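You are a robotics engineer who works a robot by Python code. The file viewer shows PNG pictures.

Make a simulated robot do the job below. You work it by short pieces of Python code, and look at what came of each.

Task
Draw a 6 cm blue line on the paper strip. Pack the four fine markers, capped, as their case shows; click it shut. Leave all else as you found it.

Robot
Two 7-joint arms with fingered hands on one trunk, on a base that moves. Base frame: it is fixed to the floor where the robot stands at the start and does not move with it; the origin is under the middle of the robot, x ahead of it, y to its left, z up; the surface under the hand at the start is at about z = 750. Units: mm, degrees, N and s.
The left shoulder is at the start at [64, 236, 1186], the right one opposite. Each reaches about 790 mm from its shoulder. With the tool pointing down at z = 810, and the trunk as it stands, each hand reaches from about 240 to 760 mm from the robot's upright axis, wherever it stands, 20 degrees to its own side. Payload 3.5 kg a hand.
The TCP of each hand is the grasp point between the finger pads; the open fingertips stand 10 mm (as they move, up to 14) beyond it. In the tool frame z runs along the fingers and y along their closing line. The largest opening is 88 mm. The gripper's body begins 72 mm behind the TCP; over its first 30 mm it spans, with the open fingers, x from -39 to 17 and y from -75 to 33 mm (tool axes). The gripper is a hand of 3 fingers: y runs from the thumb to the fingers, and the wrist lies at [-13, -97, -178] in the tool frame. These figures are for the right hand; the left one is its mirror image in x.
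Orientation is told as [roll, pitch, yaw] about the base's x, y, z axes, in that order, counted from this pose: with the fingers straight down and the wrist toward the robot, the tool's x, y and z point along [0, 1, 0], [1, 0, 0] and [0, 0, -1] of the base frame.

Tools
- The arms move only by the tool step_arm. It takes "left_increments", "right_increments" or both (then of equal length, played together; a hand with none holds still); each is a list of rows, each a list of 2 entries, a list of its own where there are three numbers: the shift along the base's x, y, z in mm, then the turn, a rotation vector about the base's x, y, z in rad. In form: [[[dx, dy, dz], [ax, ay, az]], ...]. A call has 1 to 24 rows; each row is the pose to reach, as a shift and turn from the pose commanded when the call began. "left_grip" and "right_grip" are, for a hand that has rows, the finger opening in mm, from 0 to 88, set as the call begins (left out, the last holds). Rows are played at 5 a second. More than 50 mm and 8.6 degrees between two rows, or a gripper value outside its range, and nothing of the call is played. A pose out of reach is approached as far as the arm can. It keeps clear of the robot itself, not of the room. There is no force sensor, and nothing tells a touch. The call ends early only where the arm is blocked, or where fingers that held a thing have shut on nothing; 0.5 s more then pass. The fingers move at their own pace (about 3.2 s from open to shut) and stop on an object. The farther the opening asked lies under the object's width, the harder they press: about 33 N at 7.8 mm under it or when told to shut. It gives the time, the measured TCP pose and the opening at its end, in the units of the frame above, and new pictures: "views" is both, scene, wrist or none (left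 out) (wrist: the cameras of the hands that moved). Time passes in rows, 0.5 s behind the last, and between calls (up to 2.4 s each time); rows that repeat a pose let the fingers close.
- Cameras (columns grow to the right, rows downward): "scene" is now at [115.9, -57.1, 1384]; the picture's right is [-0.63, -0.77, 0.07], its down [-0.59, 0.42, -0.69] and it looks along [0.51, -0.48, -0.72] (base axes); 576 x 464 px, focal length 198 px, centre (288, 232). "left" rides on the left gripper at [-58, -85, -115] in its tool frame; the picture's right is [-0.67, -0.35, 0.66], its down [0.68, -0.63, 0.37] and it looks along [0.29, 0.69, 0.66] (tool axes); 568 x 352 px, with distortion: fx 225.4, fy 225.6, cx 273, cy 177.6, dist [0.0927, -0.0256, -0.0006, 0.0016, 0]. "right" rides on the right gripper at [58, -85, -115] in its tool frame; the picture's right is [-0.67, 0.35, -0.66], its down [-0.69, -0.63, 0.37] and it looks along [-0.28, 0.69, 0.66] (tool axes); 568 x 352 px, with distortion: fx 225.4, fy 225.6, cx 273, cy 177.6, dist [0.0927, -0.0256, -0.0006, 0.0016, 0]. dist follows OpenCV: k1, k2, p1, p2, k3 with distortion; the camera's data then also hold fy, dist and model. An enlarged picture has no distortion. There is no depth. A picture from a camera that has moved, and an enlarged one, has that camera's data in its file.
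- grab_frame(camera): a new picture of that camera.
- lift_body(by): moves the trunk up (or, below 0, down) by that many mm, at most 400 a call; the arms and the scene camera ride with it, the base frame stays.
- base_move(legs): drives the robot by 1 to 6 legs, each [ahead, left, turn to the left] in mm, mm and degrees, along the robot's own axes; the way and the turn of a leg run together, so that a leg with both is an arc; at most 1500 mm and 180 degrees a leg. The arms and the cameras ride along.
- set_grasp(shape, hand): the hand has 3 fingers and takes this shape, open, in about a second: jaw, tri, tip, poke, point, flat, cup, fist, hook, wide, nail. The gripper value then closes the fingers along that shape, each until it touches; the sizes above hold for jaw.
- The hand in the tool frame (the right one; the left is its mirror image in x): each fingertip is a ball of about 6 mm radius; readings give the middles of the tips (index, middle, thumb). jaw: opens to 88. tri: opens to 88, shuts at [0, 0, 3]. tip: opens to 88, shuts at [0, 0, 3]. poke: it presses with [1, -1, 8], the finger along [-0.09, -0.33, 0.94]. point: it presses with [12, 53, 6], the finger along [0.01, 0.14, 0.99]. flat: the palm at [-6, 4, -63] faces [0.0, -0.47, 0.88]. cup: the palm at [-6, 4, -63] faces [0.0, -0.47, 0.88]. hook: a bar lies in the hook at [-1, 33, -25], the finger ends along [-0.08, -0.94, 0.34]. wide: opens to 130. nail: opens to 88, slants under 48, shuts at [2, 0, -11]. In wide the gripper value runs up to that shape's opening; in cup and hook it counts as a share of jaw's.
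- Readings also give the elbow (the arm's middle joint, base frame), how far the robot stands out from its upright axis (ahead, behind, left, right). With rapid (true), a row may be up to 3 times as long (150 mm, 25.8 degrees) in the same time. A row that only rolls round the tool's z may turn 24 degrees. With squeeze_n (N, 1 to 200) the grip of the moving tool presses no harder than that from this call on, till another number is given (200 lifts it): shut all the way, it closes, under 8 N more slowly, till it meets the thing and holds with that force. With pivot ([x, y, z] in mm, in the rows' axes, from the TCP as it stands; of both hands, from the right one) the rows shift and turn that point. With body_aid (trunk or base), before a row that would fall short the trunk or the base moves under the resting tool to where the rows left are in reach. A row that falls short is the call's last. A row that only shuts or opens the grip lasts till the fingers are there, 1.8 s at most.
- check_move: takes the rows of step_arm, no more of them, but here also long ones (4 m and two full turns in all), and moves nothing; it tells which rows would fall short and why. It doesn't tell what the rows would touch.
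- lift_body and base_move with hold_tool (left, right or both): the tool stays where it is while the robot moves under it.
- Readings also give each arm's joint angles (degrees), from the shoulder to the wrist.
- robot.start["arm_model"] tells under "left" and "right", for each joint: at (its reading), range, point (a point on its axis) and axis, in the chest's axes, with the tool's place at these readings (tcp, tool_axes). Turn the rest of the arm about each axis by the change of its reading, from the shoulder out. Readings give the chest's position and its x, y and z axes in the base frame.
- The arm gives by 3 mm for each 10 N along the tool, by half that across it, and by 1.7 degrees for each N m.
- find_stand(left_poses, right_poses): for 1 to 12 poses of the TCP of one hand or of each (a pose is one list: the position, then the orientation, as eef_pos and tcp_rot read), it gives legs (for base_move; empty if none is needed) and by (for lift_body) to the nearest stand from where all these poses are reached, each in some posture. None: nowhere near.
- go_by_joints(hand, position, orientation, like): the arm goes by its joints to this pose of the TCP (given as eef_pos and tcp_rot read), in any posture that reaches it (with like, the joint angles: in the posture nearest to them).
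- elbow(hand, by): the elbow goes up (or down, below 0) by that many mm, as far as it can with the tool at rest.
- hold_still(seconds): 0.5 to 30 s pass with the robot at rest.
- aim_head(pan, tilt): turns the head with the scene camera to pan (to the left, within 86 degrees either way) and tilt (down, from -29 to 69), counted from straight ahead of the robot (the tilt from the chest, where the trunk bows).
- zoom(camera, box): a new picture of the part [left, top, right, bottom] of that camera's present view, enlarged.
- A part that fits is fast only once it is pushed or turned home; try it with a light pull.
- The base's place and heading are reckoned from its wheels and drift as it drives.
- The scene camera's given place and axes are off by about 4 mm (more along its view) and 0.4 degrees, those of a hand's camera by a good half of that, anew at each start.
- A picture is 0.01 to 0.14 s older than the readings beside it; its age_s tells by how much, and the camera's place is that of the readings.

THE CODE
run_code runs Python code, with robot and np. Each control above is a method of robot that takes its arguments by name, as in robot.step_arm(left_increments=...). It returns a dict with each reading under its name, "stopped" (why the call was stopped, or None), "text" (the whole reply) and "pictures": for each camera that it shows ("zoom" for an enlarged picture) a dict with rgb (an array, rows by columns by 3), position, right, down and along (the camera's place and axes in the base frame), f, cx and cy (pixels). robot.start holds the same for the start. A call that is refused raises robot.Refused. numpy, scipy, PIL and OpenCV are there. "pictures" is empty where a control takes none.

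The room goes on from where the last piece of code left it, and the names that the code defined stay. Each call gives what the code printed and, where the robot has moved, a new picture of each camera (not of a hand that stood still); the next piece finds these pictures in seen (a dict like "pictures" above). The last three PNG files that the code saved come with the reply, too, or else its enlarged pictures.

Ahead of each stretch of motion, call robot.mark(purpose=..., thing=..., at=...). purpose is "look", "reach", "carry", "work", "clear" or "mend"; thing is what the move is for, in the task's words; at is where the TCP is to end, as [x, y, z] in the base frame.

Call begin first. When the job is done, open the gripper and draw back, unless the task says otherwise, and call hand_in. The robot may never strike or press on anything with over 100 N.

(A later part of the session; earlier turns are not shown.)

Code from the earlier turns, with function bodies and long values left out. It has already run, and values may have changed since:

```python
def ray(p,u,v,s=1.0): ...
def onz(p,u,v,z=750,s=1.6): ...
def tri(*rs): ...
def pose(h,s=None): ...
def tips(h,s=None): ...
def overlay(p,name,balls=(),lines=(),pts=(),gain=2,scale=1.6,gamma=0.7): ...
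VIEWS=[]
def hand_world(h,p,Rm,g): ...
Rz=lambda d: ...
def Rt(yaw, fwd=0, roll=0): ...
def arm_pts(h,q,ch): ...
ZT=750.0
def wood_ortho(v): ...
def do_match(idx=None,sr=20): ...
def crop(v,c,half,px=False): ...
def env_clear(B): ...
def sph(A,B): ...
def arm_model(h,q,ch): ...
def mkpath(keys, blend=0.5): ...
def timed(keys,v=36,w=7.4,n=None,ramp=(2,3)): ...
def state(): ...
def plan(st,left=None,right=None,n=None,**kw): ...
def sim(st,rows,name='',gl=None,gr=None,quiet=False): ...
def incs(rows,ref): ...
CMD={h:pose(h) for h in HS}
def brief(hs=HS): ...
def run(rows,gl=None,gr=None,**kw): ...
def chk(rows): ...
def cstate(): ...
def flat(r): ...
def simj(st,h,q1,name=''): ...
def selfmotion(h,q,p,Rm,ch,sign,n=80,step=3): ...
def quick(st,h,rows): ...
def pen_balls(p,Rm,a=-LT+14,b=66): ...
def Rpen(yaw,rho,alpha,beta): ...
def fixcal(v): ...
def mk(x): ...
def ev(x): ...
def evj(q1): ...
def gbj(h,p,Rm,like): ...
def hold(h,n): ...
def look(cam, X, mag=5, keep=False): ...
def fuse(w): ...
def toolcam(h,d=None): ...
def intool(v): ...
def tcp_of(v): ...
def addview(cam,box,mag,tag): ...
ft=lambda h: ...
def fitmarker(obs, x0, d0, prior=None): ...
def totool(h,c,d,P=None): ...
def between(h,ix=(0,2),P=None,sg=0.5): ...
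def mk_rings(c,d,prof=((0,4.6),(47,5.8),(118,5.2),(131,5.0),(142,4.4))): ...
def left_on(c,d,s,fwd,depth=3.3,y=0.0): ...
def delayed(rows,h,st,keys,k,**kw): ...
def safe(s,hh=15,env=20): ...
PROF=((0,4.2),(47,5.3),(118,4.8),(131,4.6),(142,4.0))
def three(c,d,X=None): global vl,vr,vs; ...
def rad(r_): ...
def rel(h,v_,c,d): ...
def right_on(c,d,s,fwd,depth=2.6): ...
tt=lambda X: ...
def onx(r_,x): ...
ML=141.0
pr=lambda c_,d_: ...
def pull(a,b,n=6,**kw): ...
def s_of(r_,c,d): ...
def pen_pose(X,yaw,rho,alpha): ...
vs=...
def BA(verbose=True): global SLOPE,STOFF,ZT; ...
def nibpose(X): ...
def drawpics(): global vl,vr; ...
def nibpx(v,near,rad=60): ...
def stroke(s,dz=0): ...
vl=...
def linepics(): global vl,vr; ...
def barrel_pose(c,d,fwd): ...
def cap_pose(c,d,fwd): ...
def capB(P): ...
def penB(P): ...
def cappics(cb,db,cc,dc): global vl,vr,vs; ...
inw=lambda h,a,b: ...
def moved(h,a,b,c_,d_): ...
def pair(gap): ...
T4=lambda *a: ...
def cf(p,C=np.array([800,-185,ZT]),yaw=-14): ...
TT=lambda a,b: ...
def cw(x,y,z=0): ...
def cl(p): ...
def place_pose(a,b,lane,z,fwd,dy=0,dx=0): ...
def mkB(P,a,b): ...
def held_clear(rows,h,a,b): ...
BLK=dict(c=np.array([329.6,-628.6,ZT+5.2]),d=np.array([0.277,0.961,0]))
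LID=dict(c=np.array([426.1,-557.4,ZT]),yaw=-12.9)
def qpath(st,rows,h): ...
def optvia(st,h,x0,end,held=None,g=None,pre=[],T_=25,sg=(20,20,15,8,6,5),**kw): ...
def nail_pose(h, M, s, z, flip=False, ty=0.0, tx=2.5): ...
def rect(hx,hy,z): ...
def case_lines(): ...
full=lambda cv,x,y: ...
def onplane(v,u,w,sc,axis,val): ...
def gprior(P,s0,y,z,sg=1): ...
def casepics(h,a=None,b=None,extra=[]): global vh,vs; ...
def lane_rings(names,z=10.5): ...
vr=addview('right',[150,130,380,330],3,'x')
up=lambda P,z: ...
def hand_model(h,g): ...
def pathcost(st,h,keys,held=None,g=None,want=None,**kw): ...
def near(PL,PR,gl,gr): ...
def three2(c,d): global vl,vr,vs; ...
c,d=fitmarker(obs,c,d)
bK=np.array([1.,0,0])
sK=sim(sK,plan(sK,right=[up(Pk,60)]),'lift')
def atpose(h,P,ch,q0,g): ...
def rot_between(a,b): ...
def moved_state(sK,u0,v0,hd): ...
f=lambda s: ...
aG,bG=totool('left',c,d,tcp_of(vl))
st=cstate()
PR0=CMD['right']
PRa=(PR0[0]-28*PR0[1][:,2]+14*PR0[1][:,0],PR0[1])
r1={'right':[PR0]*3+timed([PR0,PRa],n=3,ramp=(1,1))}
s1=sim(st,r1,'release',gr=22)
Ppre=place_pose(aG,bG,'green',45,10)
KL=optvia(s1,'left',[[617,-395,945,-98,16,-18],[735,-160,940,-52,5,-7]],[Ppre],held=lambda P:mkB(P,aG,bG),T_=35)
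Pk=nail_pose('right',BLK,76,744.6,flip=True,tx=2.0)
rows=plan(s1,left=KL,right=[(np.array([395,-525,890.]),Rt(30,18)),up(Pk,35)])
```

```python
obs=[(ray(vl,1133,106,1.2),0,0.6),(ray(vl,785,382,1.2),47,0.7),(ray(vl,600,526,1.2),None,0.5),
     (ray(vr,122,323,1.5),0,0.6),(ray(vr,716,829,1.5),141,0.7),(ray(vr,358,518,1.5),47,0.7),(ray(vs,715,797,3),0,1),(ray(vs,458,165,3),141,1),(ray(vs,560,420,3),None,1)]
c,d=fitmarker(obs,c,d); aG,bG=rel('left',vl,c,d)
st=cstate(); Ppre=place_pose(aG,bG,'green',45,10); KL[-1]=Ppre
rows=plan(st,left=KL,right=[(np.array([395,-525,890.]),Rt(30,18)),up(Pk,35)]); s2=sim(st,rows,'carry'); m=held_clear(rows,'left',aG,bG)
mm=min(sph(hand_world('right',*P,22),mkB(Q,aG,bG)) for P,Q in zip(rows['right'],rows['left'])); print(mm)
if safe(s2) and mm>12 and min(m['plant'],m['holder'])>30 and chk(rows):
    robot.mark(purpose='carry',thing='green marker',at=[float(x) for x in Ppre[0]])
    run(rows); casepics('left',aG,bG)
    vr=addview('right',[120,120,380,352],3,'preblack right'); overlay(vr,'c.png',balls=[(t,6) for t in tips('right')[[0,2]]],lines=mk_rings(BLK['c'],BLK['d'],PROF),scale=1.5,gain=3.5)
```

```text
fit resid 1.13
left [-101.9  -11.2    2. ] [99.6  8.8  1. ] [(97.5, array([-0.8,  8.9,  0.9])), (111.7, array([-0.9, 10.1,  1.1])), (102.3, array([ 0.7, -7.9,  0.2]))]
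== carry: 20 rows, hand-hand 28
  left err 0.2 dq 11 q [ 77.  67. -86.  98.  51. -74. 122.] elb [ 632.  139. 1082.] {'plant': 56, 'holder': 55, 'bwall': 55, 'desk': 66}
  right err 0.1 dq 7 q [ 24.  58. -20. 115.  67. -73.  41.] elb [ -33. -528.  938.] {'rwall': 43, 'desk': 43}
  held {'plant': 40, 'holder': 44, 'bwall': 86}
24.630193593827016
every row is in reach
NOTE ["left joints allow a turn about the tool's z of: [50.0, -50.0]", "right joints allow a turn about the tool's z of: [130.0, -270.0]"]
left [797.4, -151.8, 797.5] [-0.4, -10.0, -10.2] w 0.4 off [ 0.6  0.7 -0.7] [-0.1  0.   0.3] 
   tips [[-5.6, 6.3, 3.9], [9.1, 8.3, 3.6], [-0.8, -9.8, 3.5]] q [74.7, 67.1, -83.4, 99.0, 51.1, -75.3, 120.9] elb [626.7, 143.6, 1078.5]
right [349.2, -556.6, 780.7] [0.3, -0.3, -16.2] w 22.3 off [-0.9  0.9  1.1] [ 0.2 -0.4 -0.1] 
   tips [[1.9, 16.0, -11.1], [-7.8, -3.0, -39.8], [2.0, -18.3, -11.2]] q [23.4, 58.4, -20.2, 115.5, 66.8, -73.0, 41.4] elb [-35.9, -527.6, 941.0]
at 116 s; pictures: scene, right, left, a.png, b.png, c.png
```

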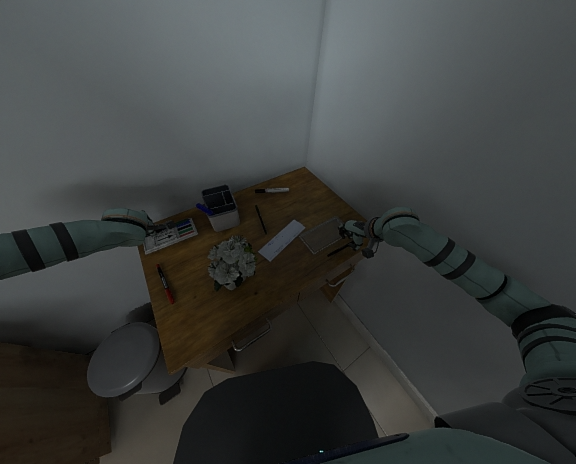

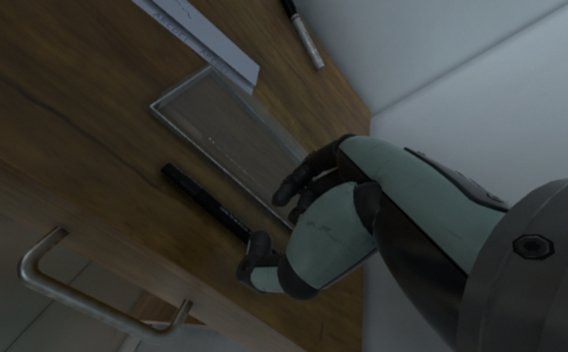

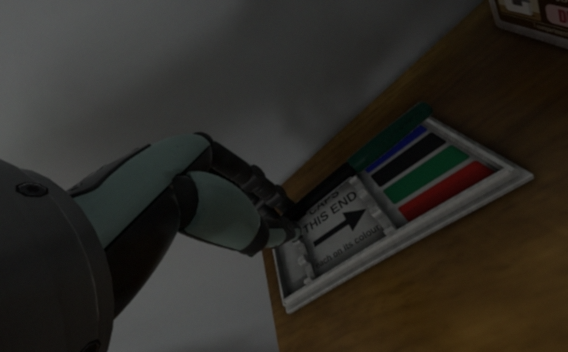

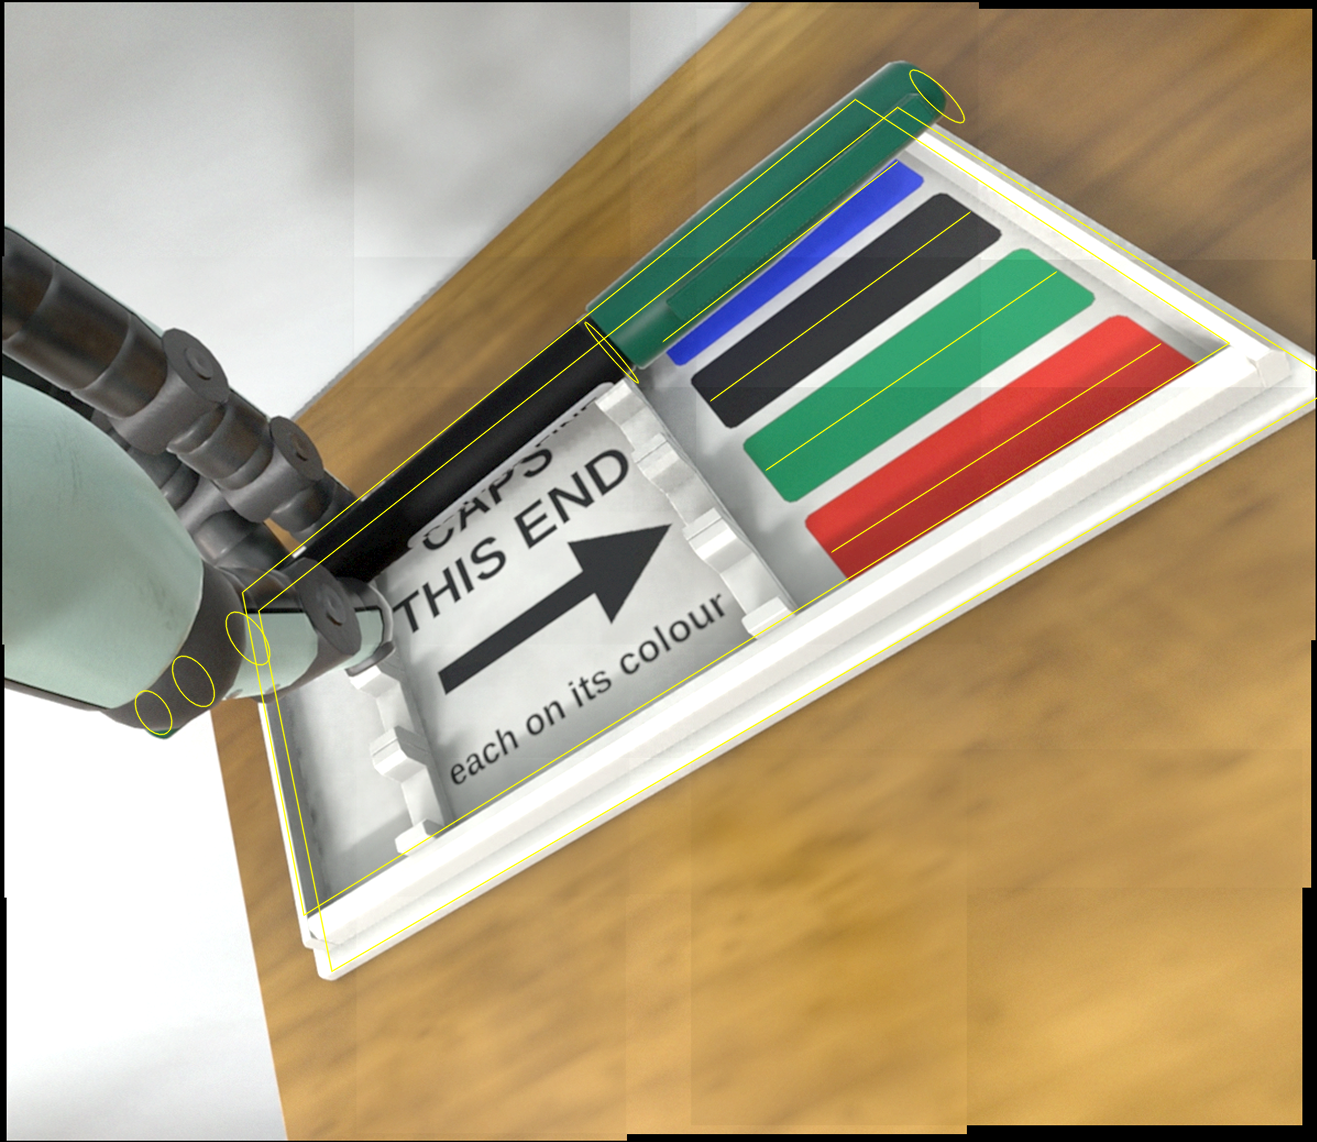

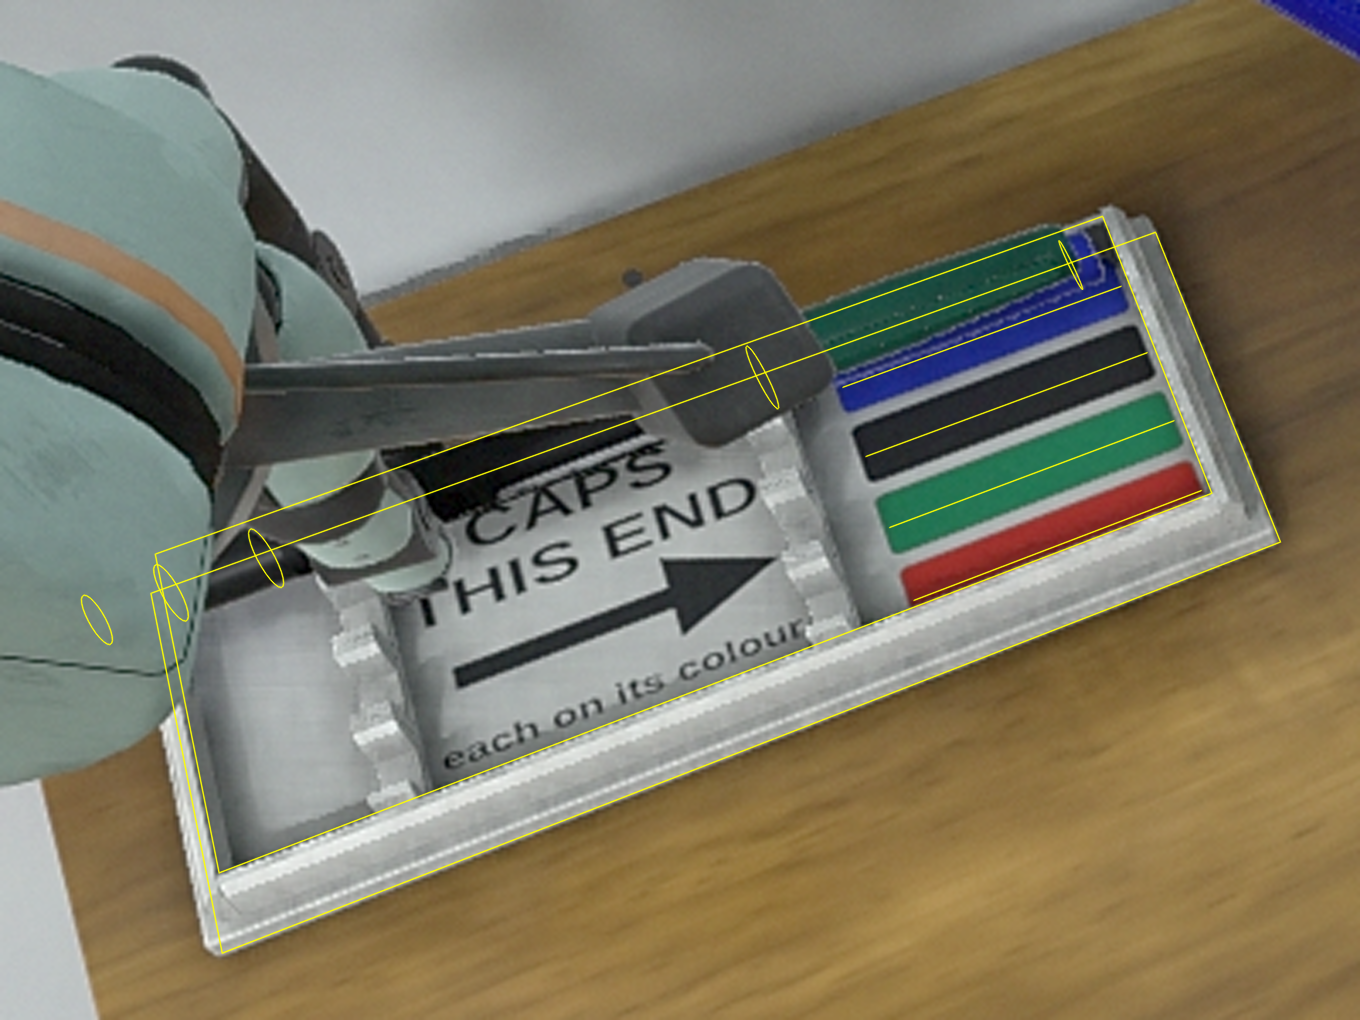

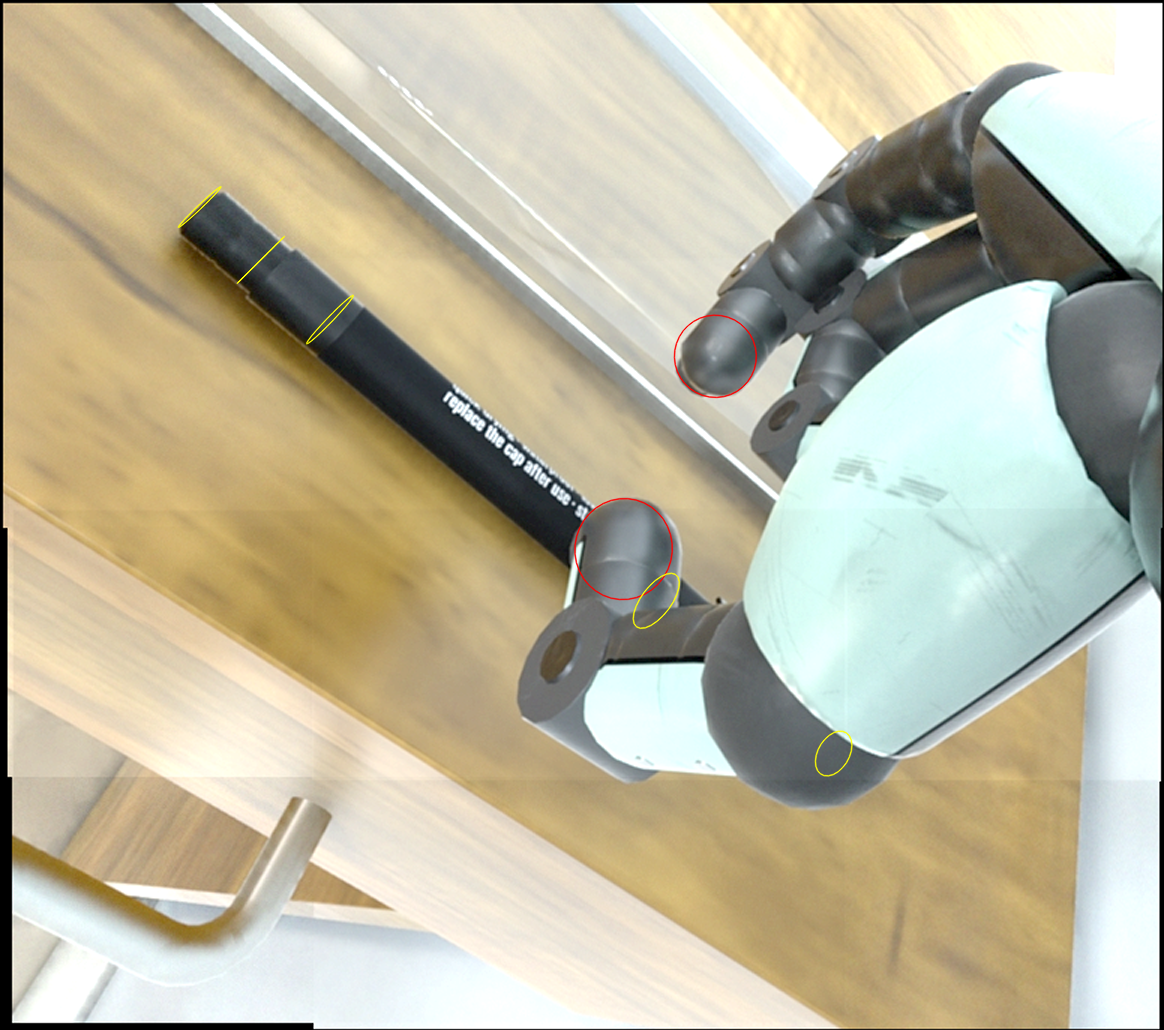

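```python
do_match([len(VIEWS)-1],10); BA(False)
vsr=look('scene',pose('right')[0]+np.array([15,0,20]),6); vsr=crop(vsr,pose('right')[0]+np.array([15,0,20]),(150,120)); 
pR=tcp_of(vr)
def tool_plane(v,P,u,w,sc,x):
    o,e=ray(v,u,w,sc); o=P[1].T@(o-P[0]); e=P[1].T@e; return o+e*(x-o[0])/e[0]
print([tool_plane(vr,pR,745,268,1.5,x) for x in (9,11)],[tool_plane(vr,pR,838,168,1.5,x) for x in (12,14)])
overlay(vsr,'b.png',scale=4,balls=[(b[:3],b[3]) for b in hand_world('right',*pR,22)[:12]])
z=addview('right',[260,130,360,220],6,'x'); VIEWS.pop(); overlay(z,'c.png',scale=1.8,gain=4,balls=[(b[:3],b[3]) for b in hand_world('right',*pR,22)[:12]])
print(onz(vr,201,209,ZT+4.6,1.5),onz(vr,345,333,ZT+4.8,1.5),onz(vr,560,520,ZT+5,1.5),BLK['c']+ML*BLK['d'])
```

```text
ZT 749.86 +- 0.38 slope permille [0.2 0.1] stands {0: array([-1.5, -3. , -0.4])} rms 0.29 view noise rms 0.37 matches/view [191 337   0 726 125   0]
[array([  9. ,  24.9, -19.4]), array([ 11. ,  20.5, -23.3])] [array([ 12. ,  33.4, -37.1]), array([ 14. ,  28.4, -40.4])]
[ 369.1 -492.5  754.5] [ 361.6 -518.1  754.7] [ 348.6 -561.7  754.9] [ 368.7 -493.1  755. ]
at 116 s; pictures: b.png, c.png
```

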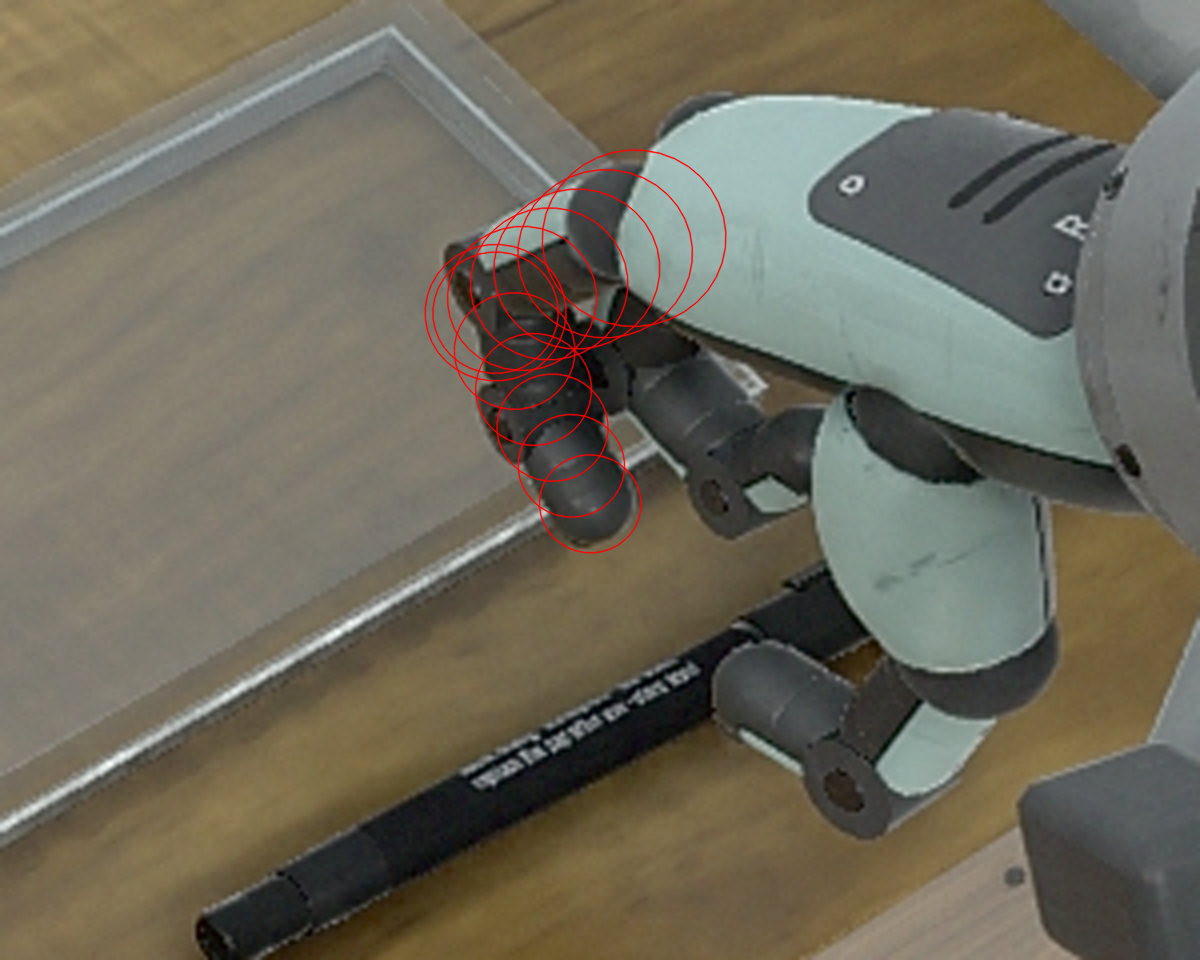

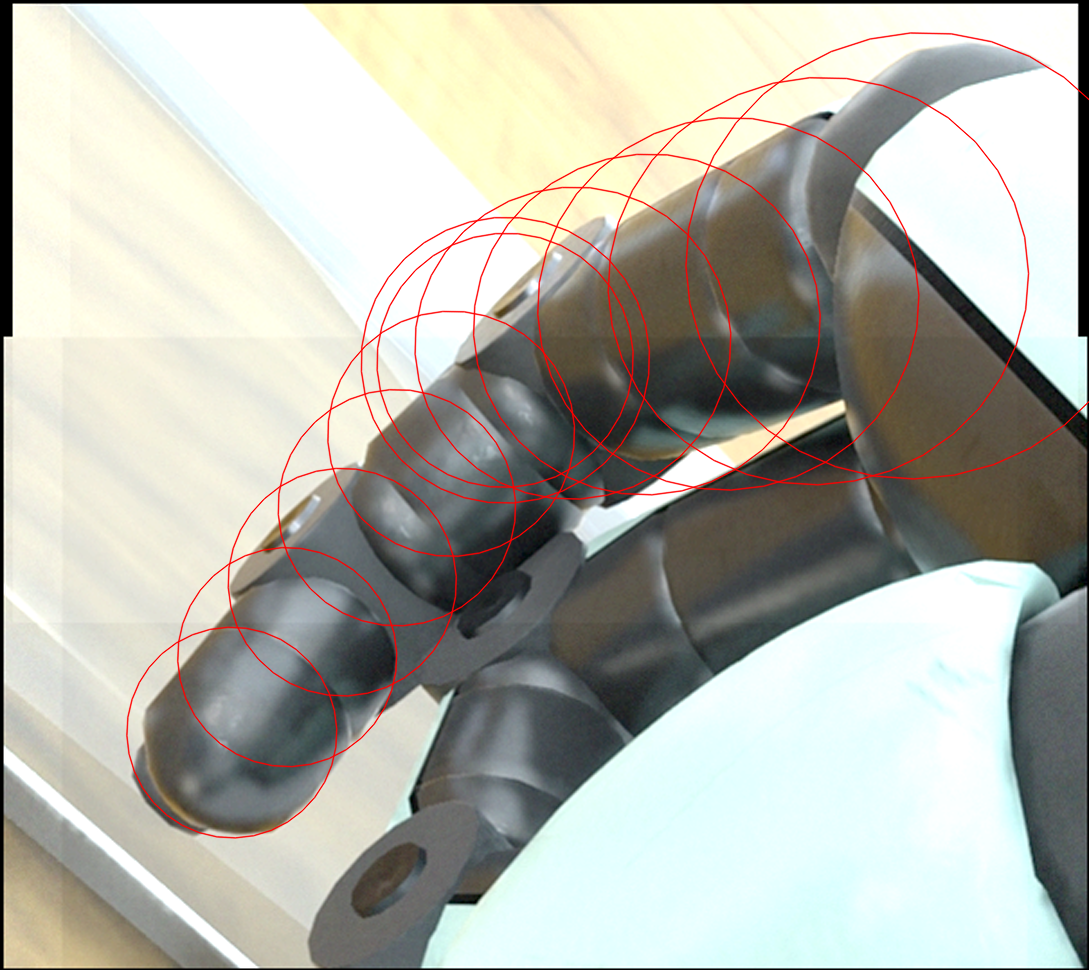

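```python
kn=[]
for a_,b_ in [((293,522),(490,415)),((530,287),(457,283))]:
    x,e=tri(ray(z,*a_,1.8),ray(vsr,*b_,4)); kn.append(pR[1].T@(x-pR[0])); print(kn[-1],e)
ll=lambda p:Rz(LID['yaw']).T@(p-LID['c'])
for k_ in kn: print('lid frame',ll(Pk[0]+Pk[1]@k_))
pL=tcp_of(vh); print(pL[0]-CMD['left'][0])
obs=[(ray(vh,921,85,1.1),0,0.4),(ray(vh,613,340,1.1),47,0.6),(ray(vh,400,514,1.1),None,0.6),(ray(vh,159,718,1.1),141,1.2),
     (ray(vs,1066,248,3.4),0,1),(ray(vs,850,332,3.4),None,1),(ray(vs,480,475,3.4),None,1.5)]
c,d=fitmarker(obs,*inw('left',aG,bG),gprior(pL,0,-2.0,2.9))
a2,b2=rel('left',vh,c,d); print(aG,bG*100); print(cl(c),cl(c+ML*d))
```

```text
[  5.   34.9 -11. ] [0.1, 0.1]
[  7.4  45.6 -29.8] [0.4, 0.4]
lid frame [-38.9 -14.    5.7]
lid frame [-28.2 -12.2  24.6]
[ 0.1  0.7 -0.4]
fit resid 0.67
left [-103.1   -7.     4. ] [99.9  4.8 -0.9] [(98.0, array([-0.4,  8.6,  0.7])), (112.8, array([-0.5,  9.9,  0.6])), (102.0, array([ 0.4, -7.7,  0.4]))]
[-101.9  -11.2    2. ] [99.6  8.8  1. ]
[ -3.5 -70.5  43.5] [-10.2  70.4  44.9]
at 116 s; pictures: none, as the robot has not moved
```

```python
aG=0.75*a2+0.25*aG; bG=0.75*b2+0.25*bG; bG/=np.linalg.norm(bG)
Pp=place_pose(aG,bG,'green',17.3,10); Pp=(Pp[0]-np.array([0.3,0.6,0]),Pp[1])
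Pm=place_pose(aG,bG,'green',30,10)
BLK['c']=BLK['c']+np.array([0.4,0.5,0])
Pk=nail_pose('right',BLK,74,744.7,flip=True,tx=2.0,ty=2.0); Pk=(Pk[0]+np.array([0.3,-0.4,0]),Rt(-16.1,3))
st=cstate(); rows=plan(st,left=[Pm,Pp],right=[up(Pk,20),Pk],v=11,ramp=(1,3)); s=sim(st,rows,'down',gr=17)
if chk(rows):
    robot.mark(purpose='carry',thing='green marker',at=[float(x) for x in Pp[0]])
    run(rows,gr=17)
casepics('left',aG,bG)
vr=addview('right',[150,130,380,330],3,'x'); VIEWS.pop(); overlay(vr,'c.png',balls=[(t,6) for t in tips('right')[[0,2]]],lines=mk_rings(BLK['c'],BLK['d'],PROF),scale=1.5,gain=3)
rel('right',vr,BLK['c'],BLK['d'])
```

```text
== down: 6 rows, hand-hand 450
  left err 0.1 dq 2 q [ 72.  65. -84.  96.  46. -71. 120.] elb [ 630.  140. 1061.] {'bwall': 55, 'desk': 38}
  right err 0.2 dq 3 q [ 19.  54. -20. 112.  59. -64.  35.] elb [ -43. -510.  918.] {'rwall': 58, 'desk': 9}
every row is in reach
NOTE ["left joints allow a turn about the tool's z of: [150.0, -60.0]", "right joints allow a turn about the tool's z of: [130.0, -260.0]"]
left [796.1, -152.0, 772.3] [-0.8, -10.1, -11.9] w 2.2 off [-0.4  0.5  1.7] [-0.  -0.1  0.3] 
   tips [[-5.1, 6.9, 5.4], [9.7, 7.1, 3.4], [-0.8, -9.8, 3.5]] q [71.6, 65.3, -83.7, 96.3, 46.0, -70.9, 120.3] elb [625.8, 143.4, 1064.2]
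right [347.9, -557.7, 746.2] [-0.2, -3.1, -16.1] w 18.4 off [-0.4  1.1  1.5] [-0.2 -0.  -0. ] 
   tips [[1.7, 15.1, -11.0], [-7.8, -3.0, -39.8], [2.1, -13.8, -11.4]] q [19.0, 54.8, -20.6, 112.7, 58.7, -64.6, 36.2] elb [-46.5, -511.2, 920.5]
right [-72.8   2.6  -8.1] [100.    0.   -0.2] [(74.5, array([-0. , 12.4, -2.7])), (65.1, array([ -0.1,  -5.7, -31.5])), (74.9, array([ -0. , -16.5,  -3.1]))]
at 118 s; pictures: scene, right, left, a.png, b.png, c.png
```

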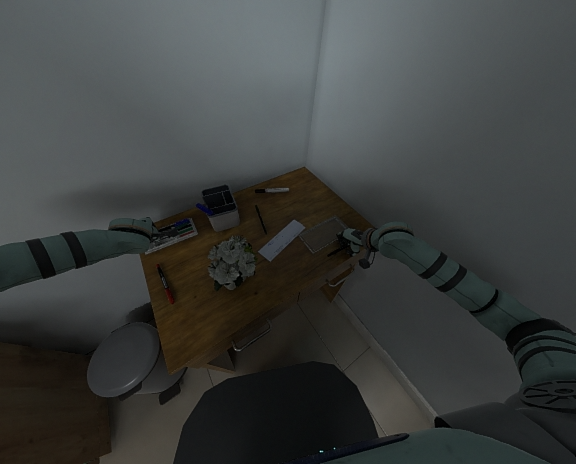

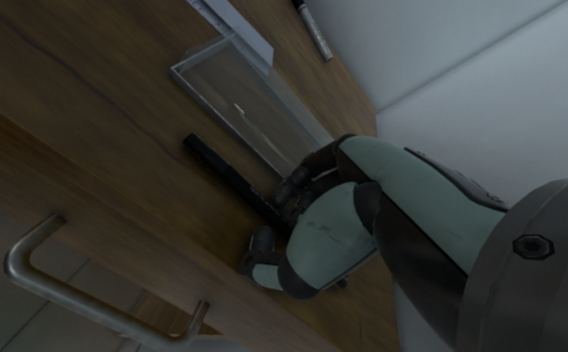

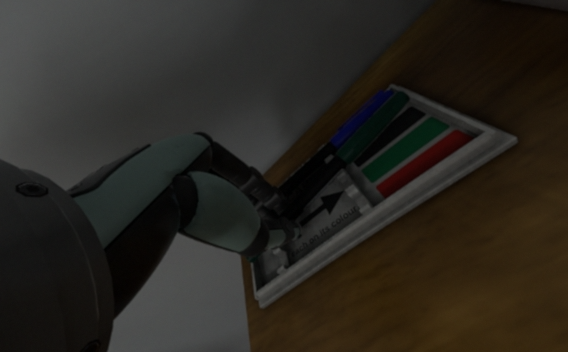

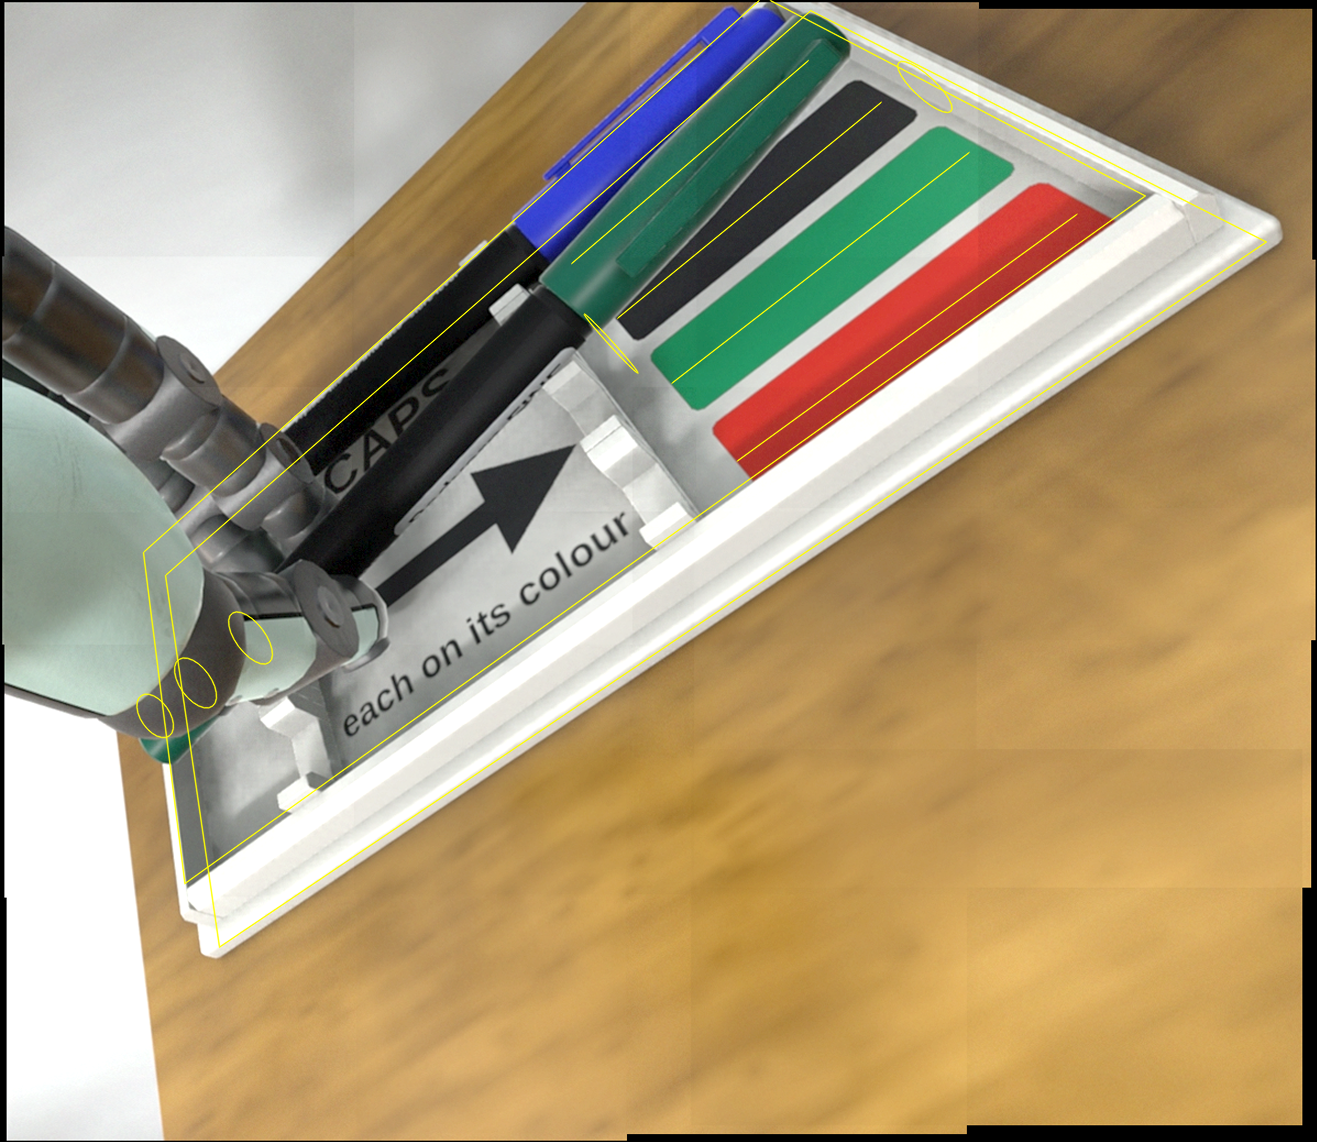

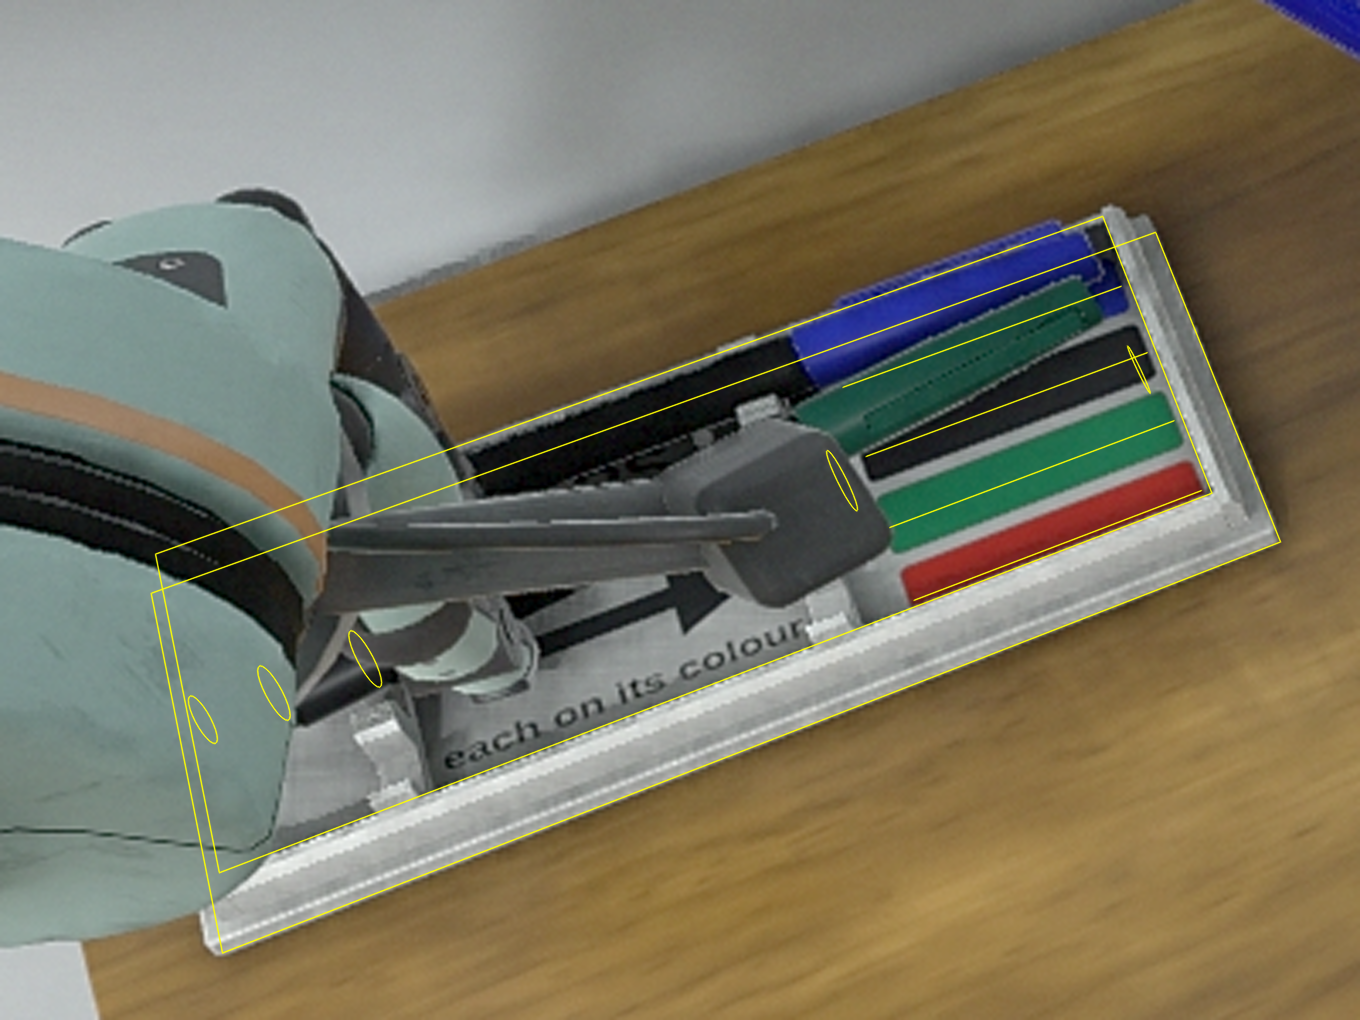

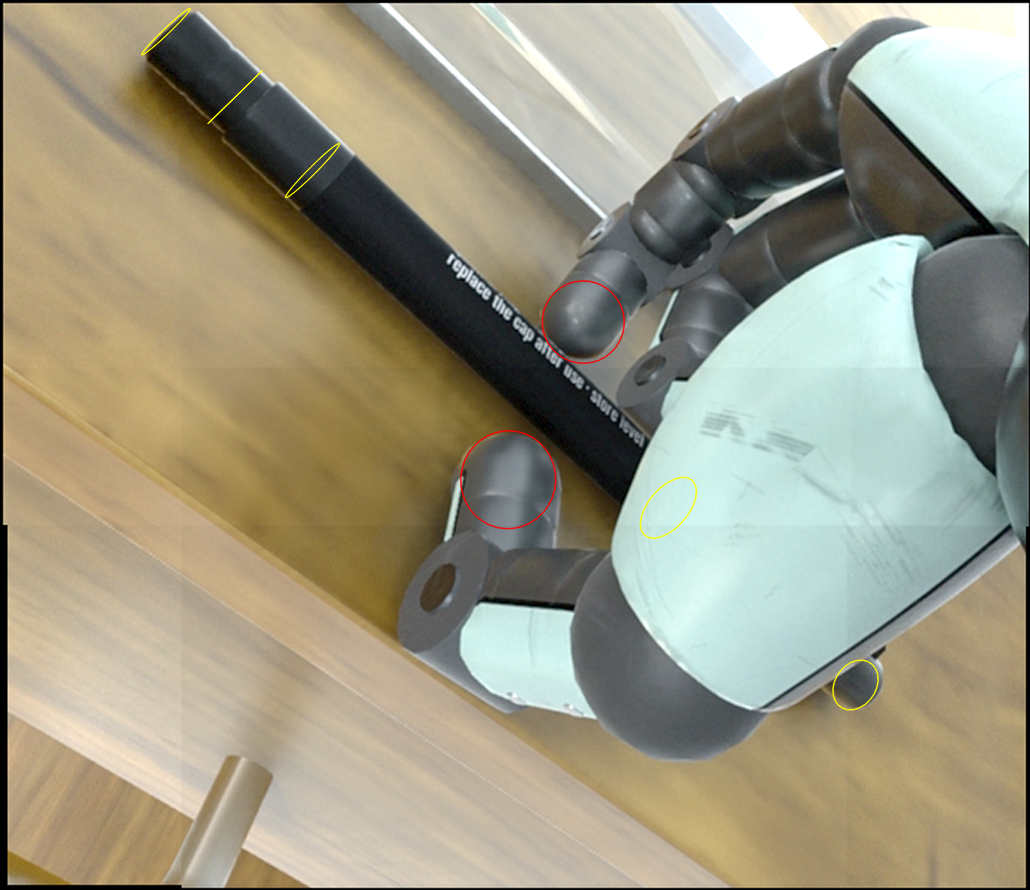

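```python
pL=tcp_of(vh); print(pL[0]-CMD['left'][0])
obs=[(ray(vh,828,28,1.1),0,0.4),(ray(vh,569,302,1.1),47,0.6),(ray(vh,400,482,1.1),None,0.6),(ray(vh,162,742,1.1),141,1.0),
     (ray(vs,1093,299,3.4),0,0.8),(ray(vs,850,417,3.4),None,0.8),(ray(vs,310,700,3.4),None,1.5)]
c,d=fitmarker(obs,*inw('left',aG,bG),gprior(pL,0,-2.0,2.9,2))
a3,b3=rel('left',vh,c,d); print([cl(c+s*d) for s in (0,55,103,120,141)]); print([cl(t) for t in tips('left')])
# camera position check against the case print
for k,px in [('arrow tip',(582,445)),('green NL',(697,413)),('red FL',(711,428))]: print(k,cl(onz(vh,*px,ZT+4.0,1.1)))
print(cl(onz(vh,1146,194,ZT+12,1.1)),cl(onz(vh,187,884,ZT+12,1.1)))
print(tcp_of(vr)[0],[ (t-[0,0,ZT]).round(1) for t in tips('right')])
```

```text
[-0.6  0.3  0.9]
fit resid 0.68
left [-102.2    5.9   -0.3] [99.7 -7.2  2.3] [(96.9, array([0.5, 8.1, 3.4])), (111.6, array([0.7, 9.3, 1.1])), (102.4, array([-0.6, -8.2,  1.4]))]
[array([  4.3, -69.6,  24.2]), array([ -2.8, -15.2,  21.6]), array([-8.9, 32.4, 19.2]), array([-11.1,  49.2,  18.4]), array([-13.8,  70. ,  17.4])]
[array([ 0.4, 27.6, 18.4]), array([-0.6, 42.4, 20.2]), array([-16.6,  30.9,  17.3])]
arrow tip [ -7.5 -10.6   4. ]
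green NL [-15.6 -26.    4. ]
red FL [-19.  -26.2   4. ]
[-34.4 -74.2  12. ] [-34.8  73.6  12. ]
[ 348.  -557.6  746.6] [array([ 362.3, -560. ,    8.1]), array([ 340.8, -563.6,   36. ]), array([ 334.7, -551.7,    7. ])]
at 118 s; pictures: none, as the robot has not moved
```

```python
g0=c+103*d
dd=cw(-0.015,1,0.025)-cw(0,0,0); dd/=np.linalg.norm(dd)
Rr=rot_between(d,dd); g1=cw(-8.5,32.5,17.0)
P1=(g0+Rr@(CMD['left'][0]-g0),Rr@CMD['left'][1]); P2=(P1[0]+g1-g0,P1[1])
ddy=d.copy(); ddy[:2]=dd[:2]; Ry_=rot_between(d,ddy/np.linalg.norm(ddy)); P0=(g0+Ry_@(CMD['left'][0]-g0),Ry_@CMD['left'][1])
rl=timed([CMD['left'],P0],n=2,ramp=(0,0))+[P1,P2,P2]
ey=Rz(-16.1)@np.array([1.,0,0]); rr=[(Pk[0]+ey*a_+np.array([0,0,-z_]),Pk[1]) for a_,z_ in ((0,1.0),(0.5,1.2),(1.8,1.2),(3,1.2),(3,1.2))]
rows=dict(left=rl,right=rr); print(len(rl)); s=sim(cstate(),rows,'align')
robot.mark(purpose='carry',thing='green marker',at=[float(x) for x in P2[0]])
run(rows,gr=0); aG,bG=a3,b3
casepics('left',aG,bG)
vr=addview('right',[150,120,380,330],3,'x'); VIEWS.pop(); overlay(vr,'c.png',balls=[(t,6) for t in tips('right')[[0,2]]],lines=mk_rings(BLK['c'],BLK['d'],PROF),scale=1.5,gain=3)
```

```text
5
== align: 5 rows, hand-hand 455
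  left err 0.0 dq 4 q [ 73.  65. -86.  95.  45. -67. 112.] elb [ 630.  140. 1063.] {'bwall': 54, 'desk': 36}
  right err 0.1 dq 1 q [ 20.  54. -21. 111.  59. -64.  35.] elb [ -40. -511.  918.] {'rwall': 71, 'desk': 8}
NOTE ["left joints allow a turn about the tool's z of: [50.0, -60.0]", "right joints allow a turn about the tool's z of: [130.0, -260.0]"]
left [797.5, -152.7, 767.7] [3.2, -9.7, -19.3] w 1.1 off [ 0.7  0.1 -0.6] [-0.2  0.1  0.2] 
   tips [[-3.1, 6.6, 4.9], [9.7, 7.1, 3.4], [1.3, -9.6, 3.1]] q [72.4, 65.6, -85.1, 95.8, 45.0, -67.1, 111.9] elb [628.4, 141.0, 1064.7]
right [350.8, -559.1, 746.0] [-0.2, -3.1, -16.1] w 6.5 off [-0.4  0.5  2.5] [-0.2 -0.  -0. ] 
   tips [[2.7, 6.7, -11.5], [-7.8, -3.0, -44.8], [2.3, -10.7, -12.6]] q [19.5, 54.5, -20.8, 112.1, 58.7, -64.6, 36.0] elb [-44.5, -510.0, 916.7]
at 119 s; pictures: scene, right, left, a.png, b.png, c.png
```

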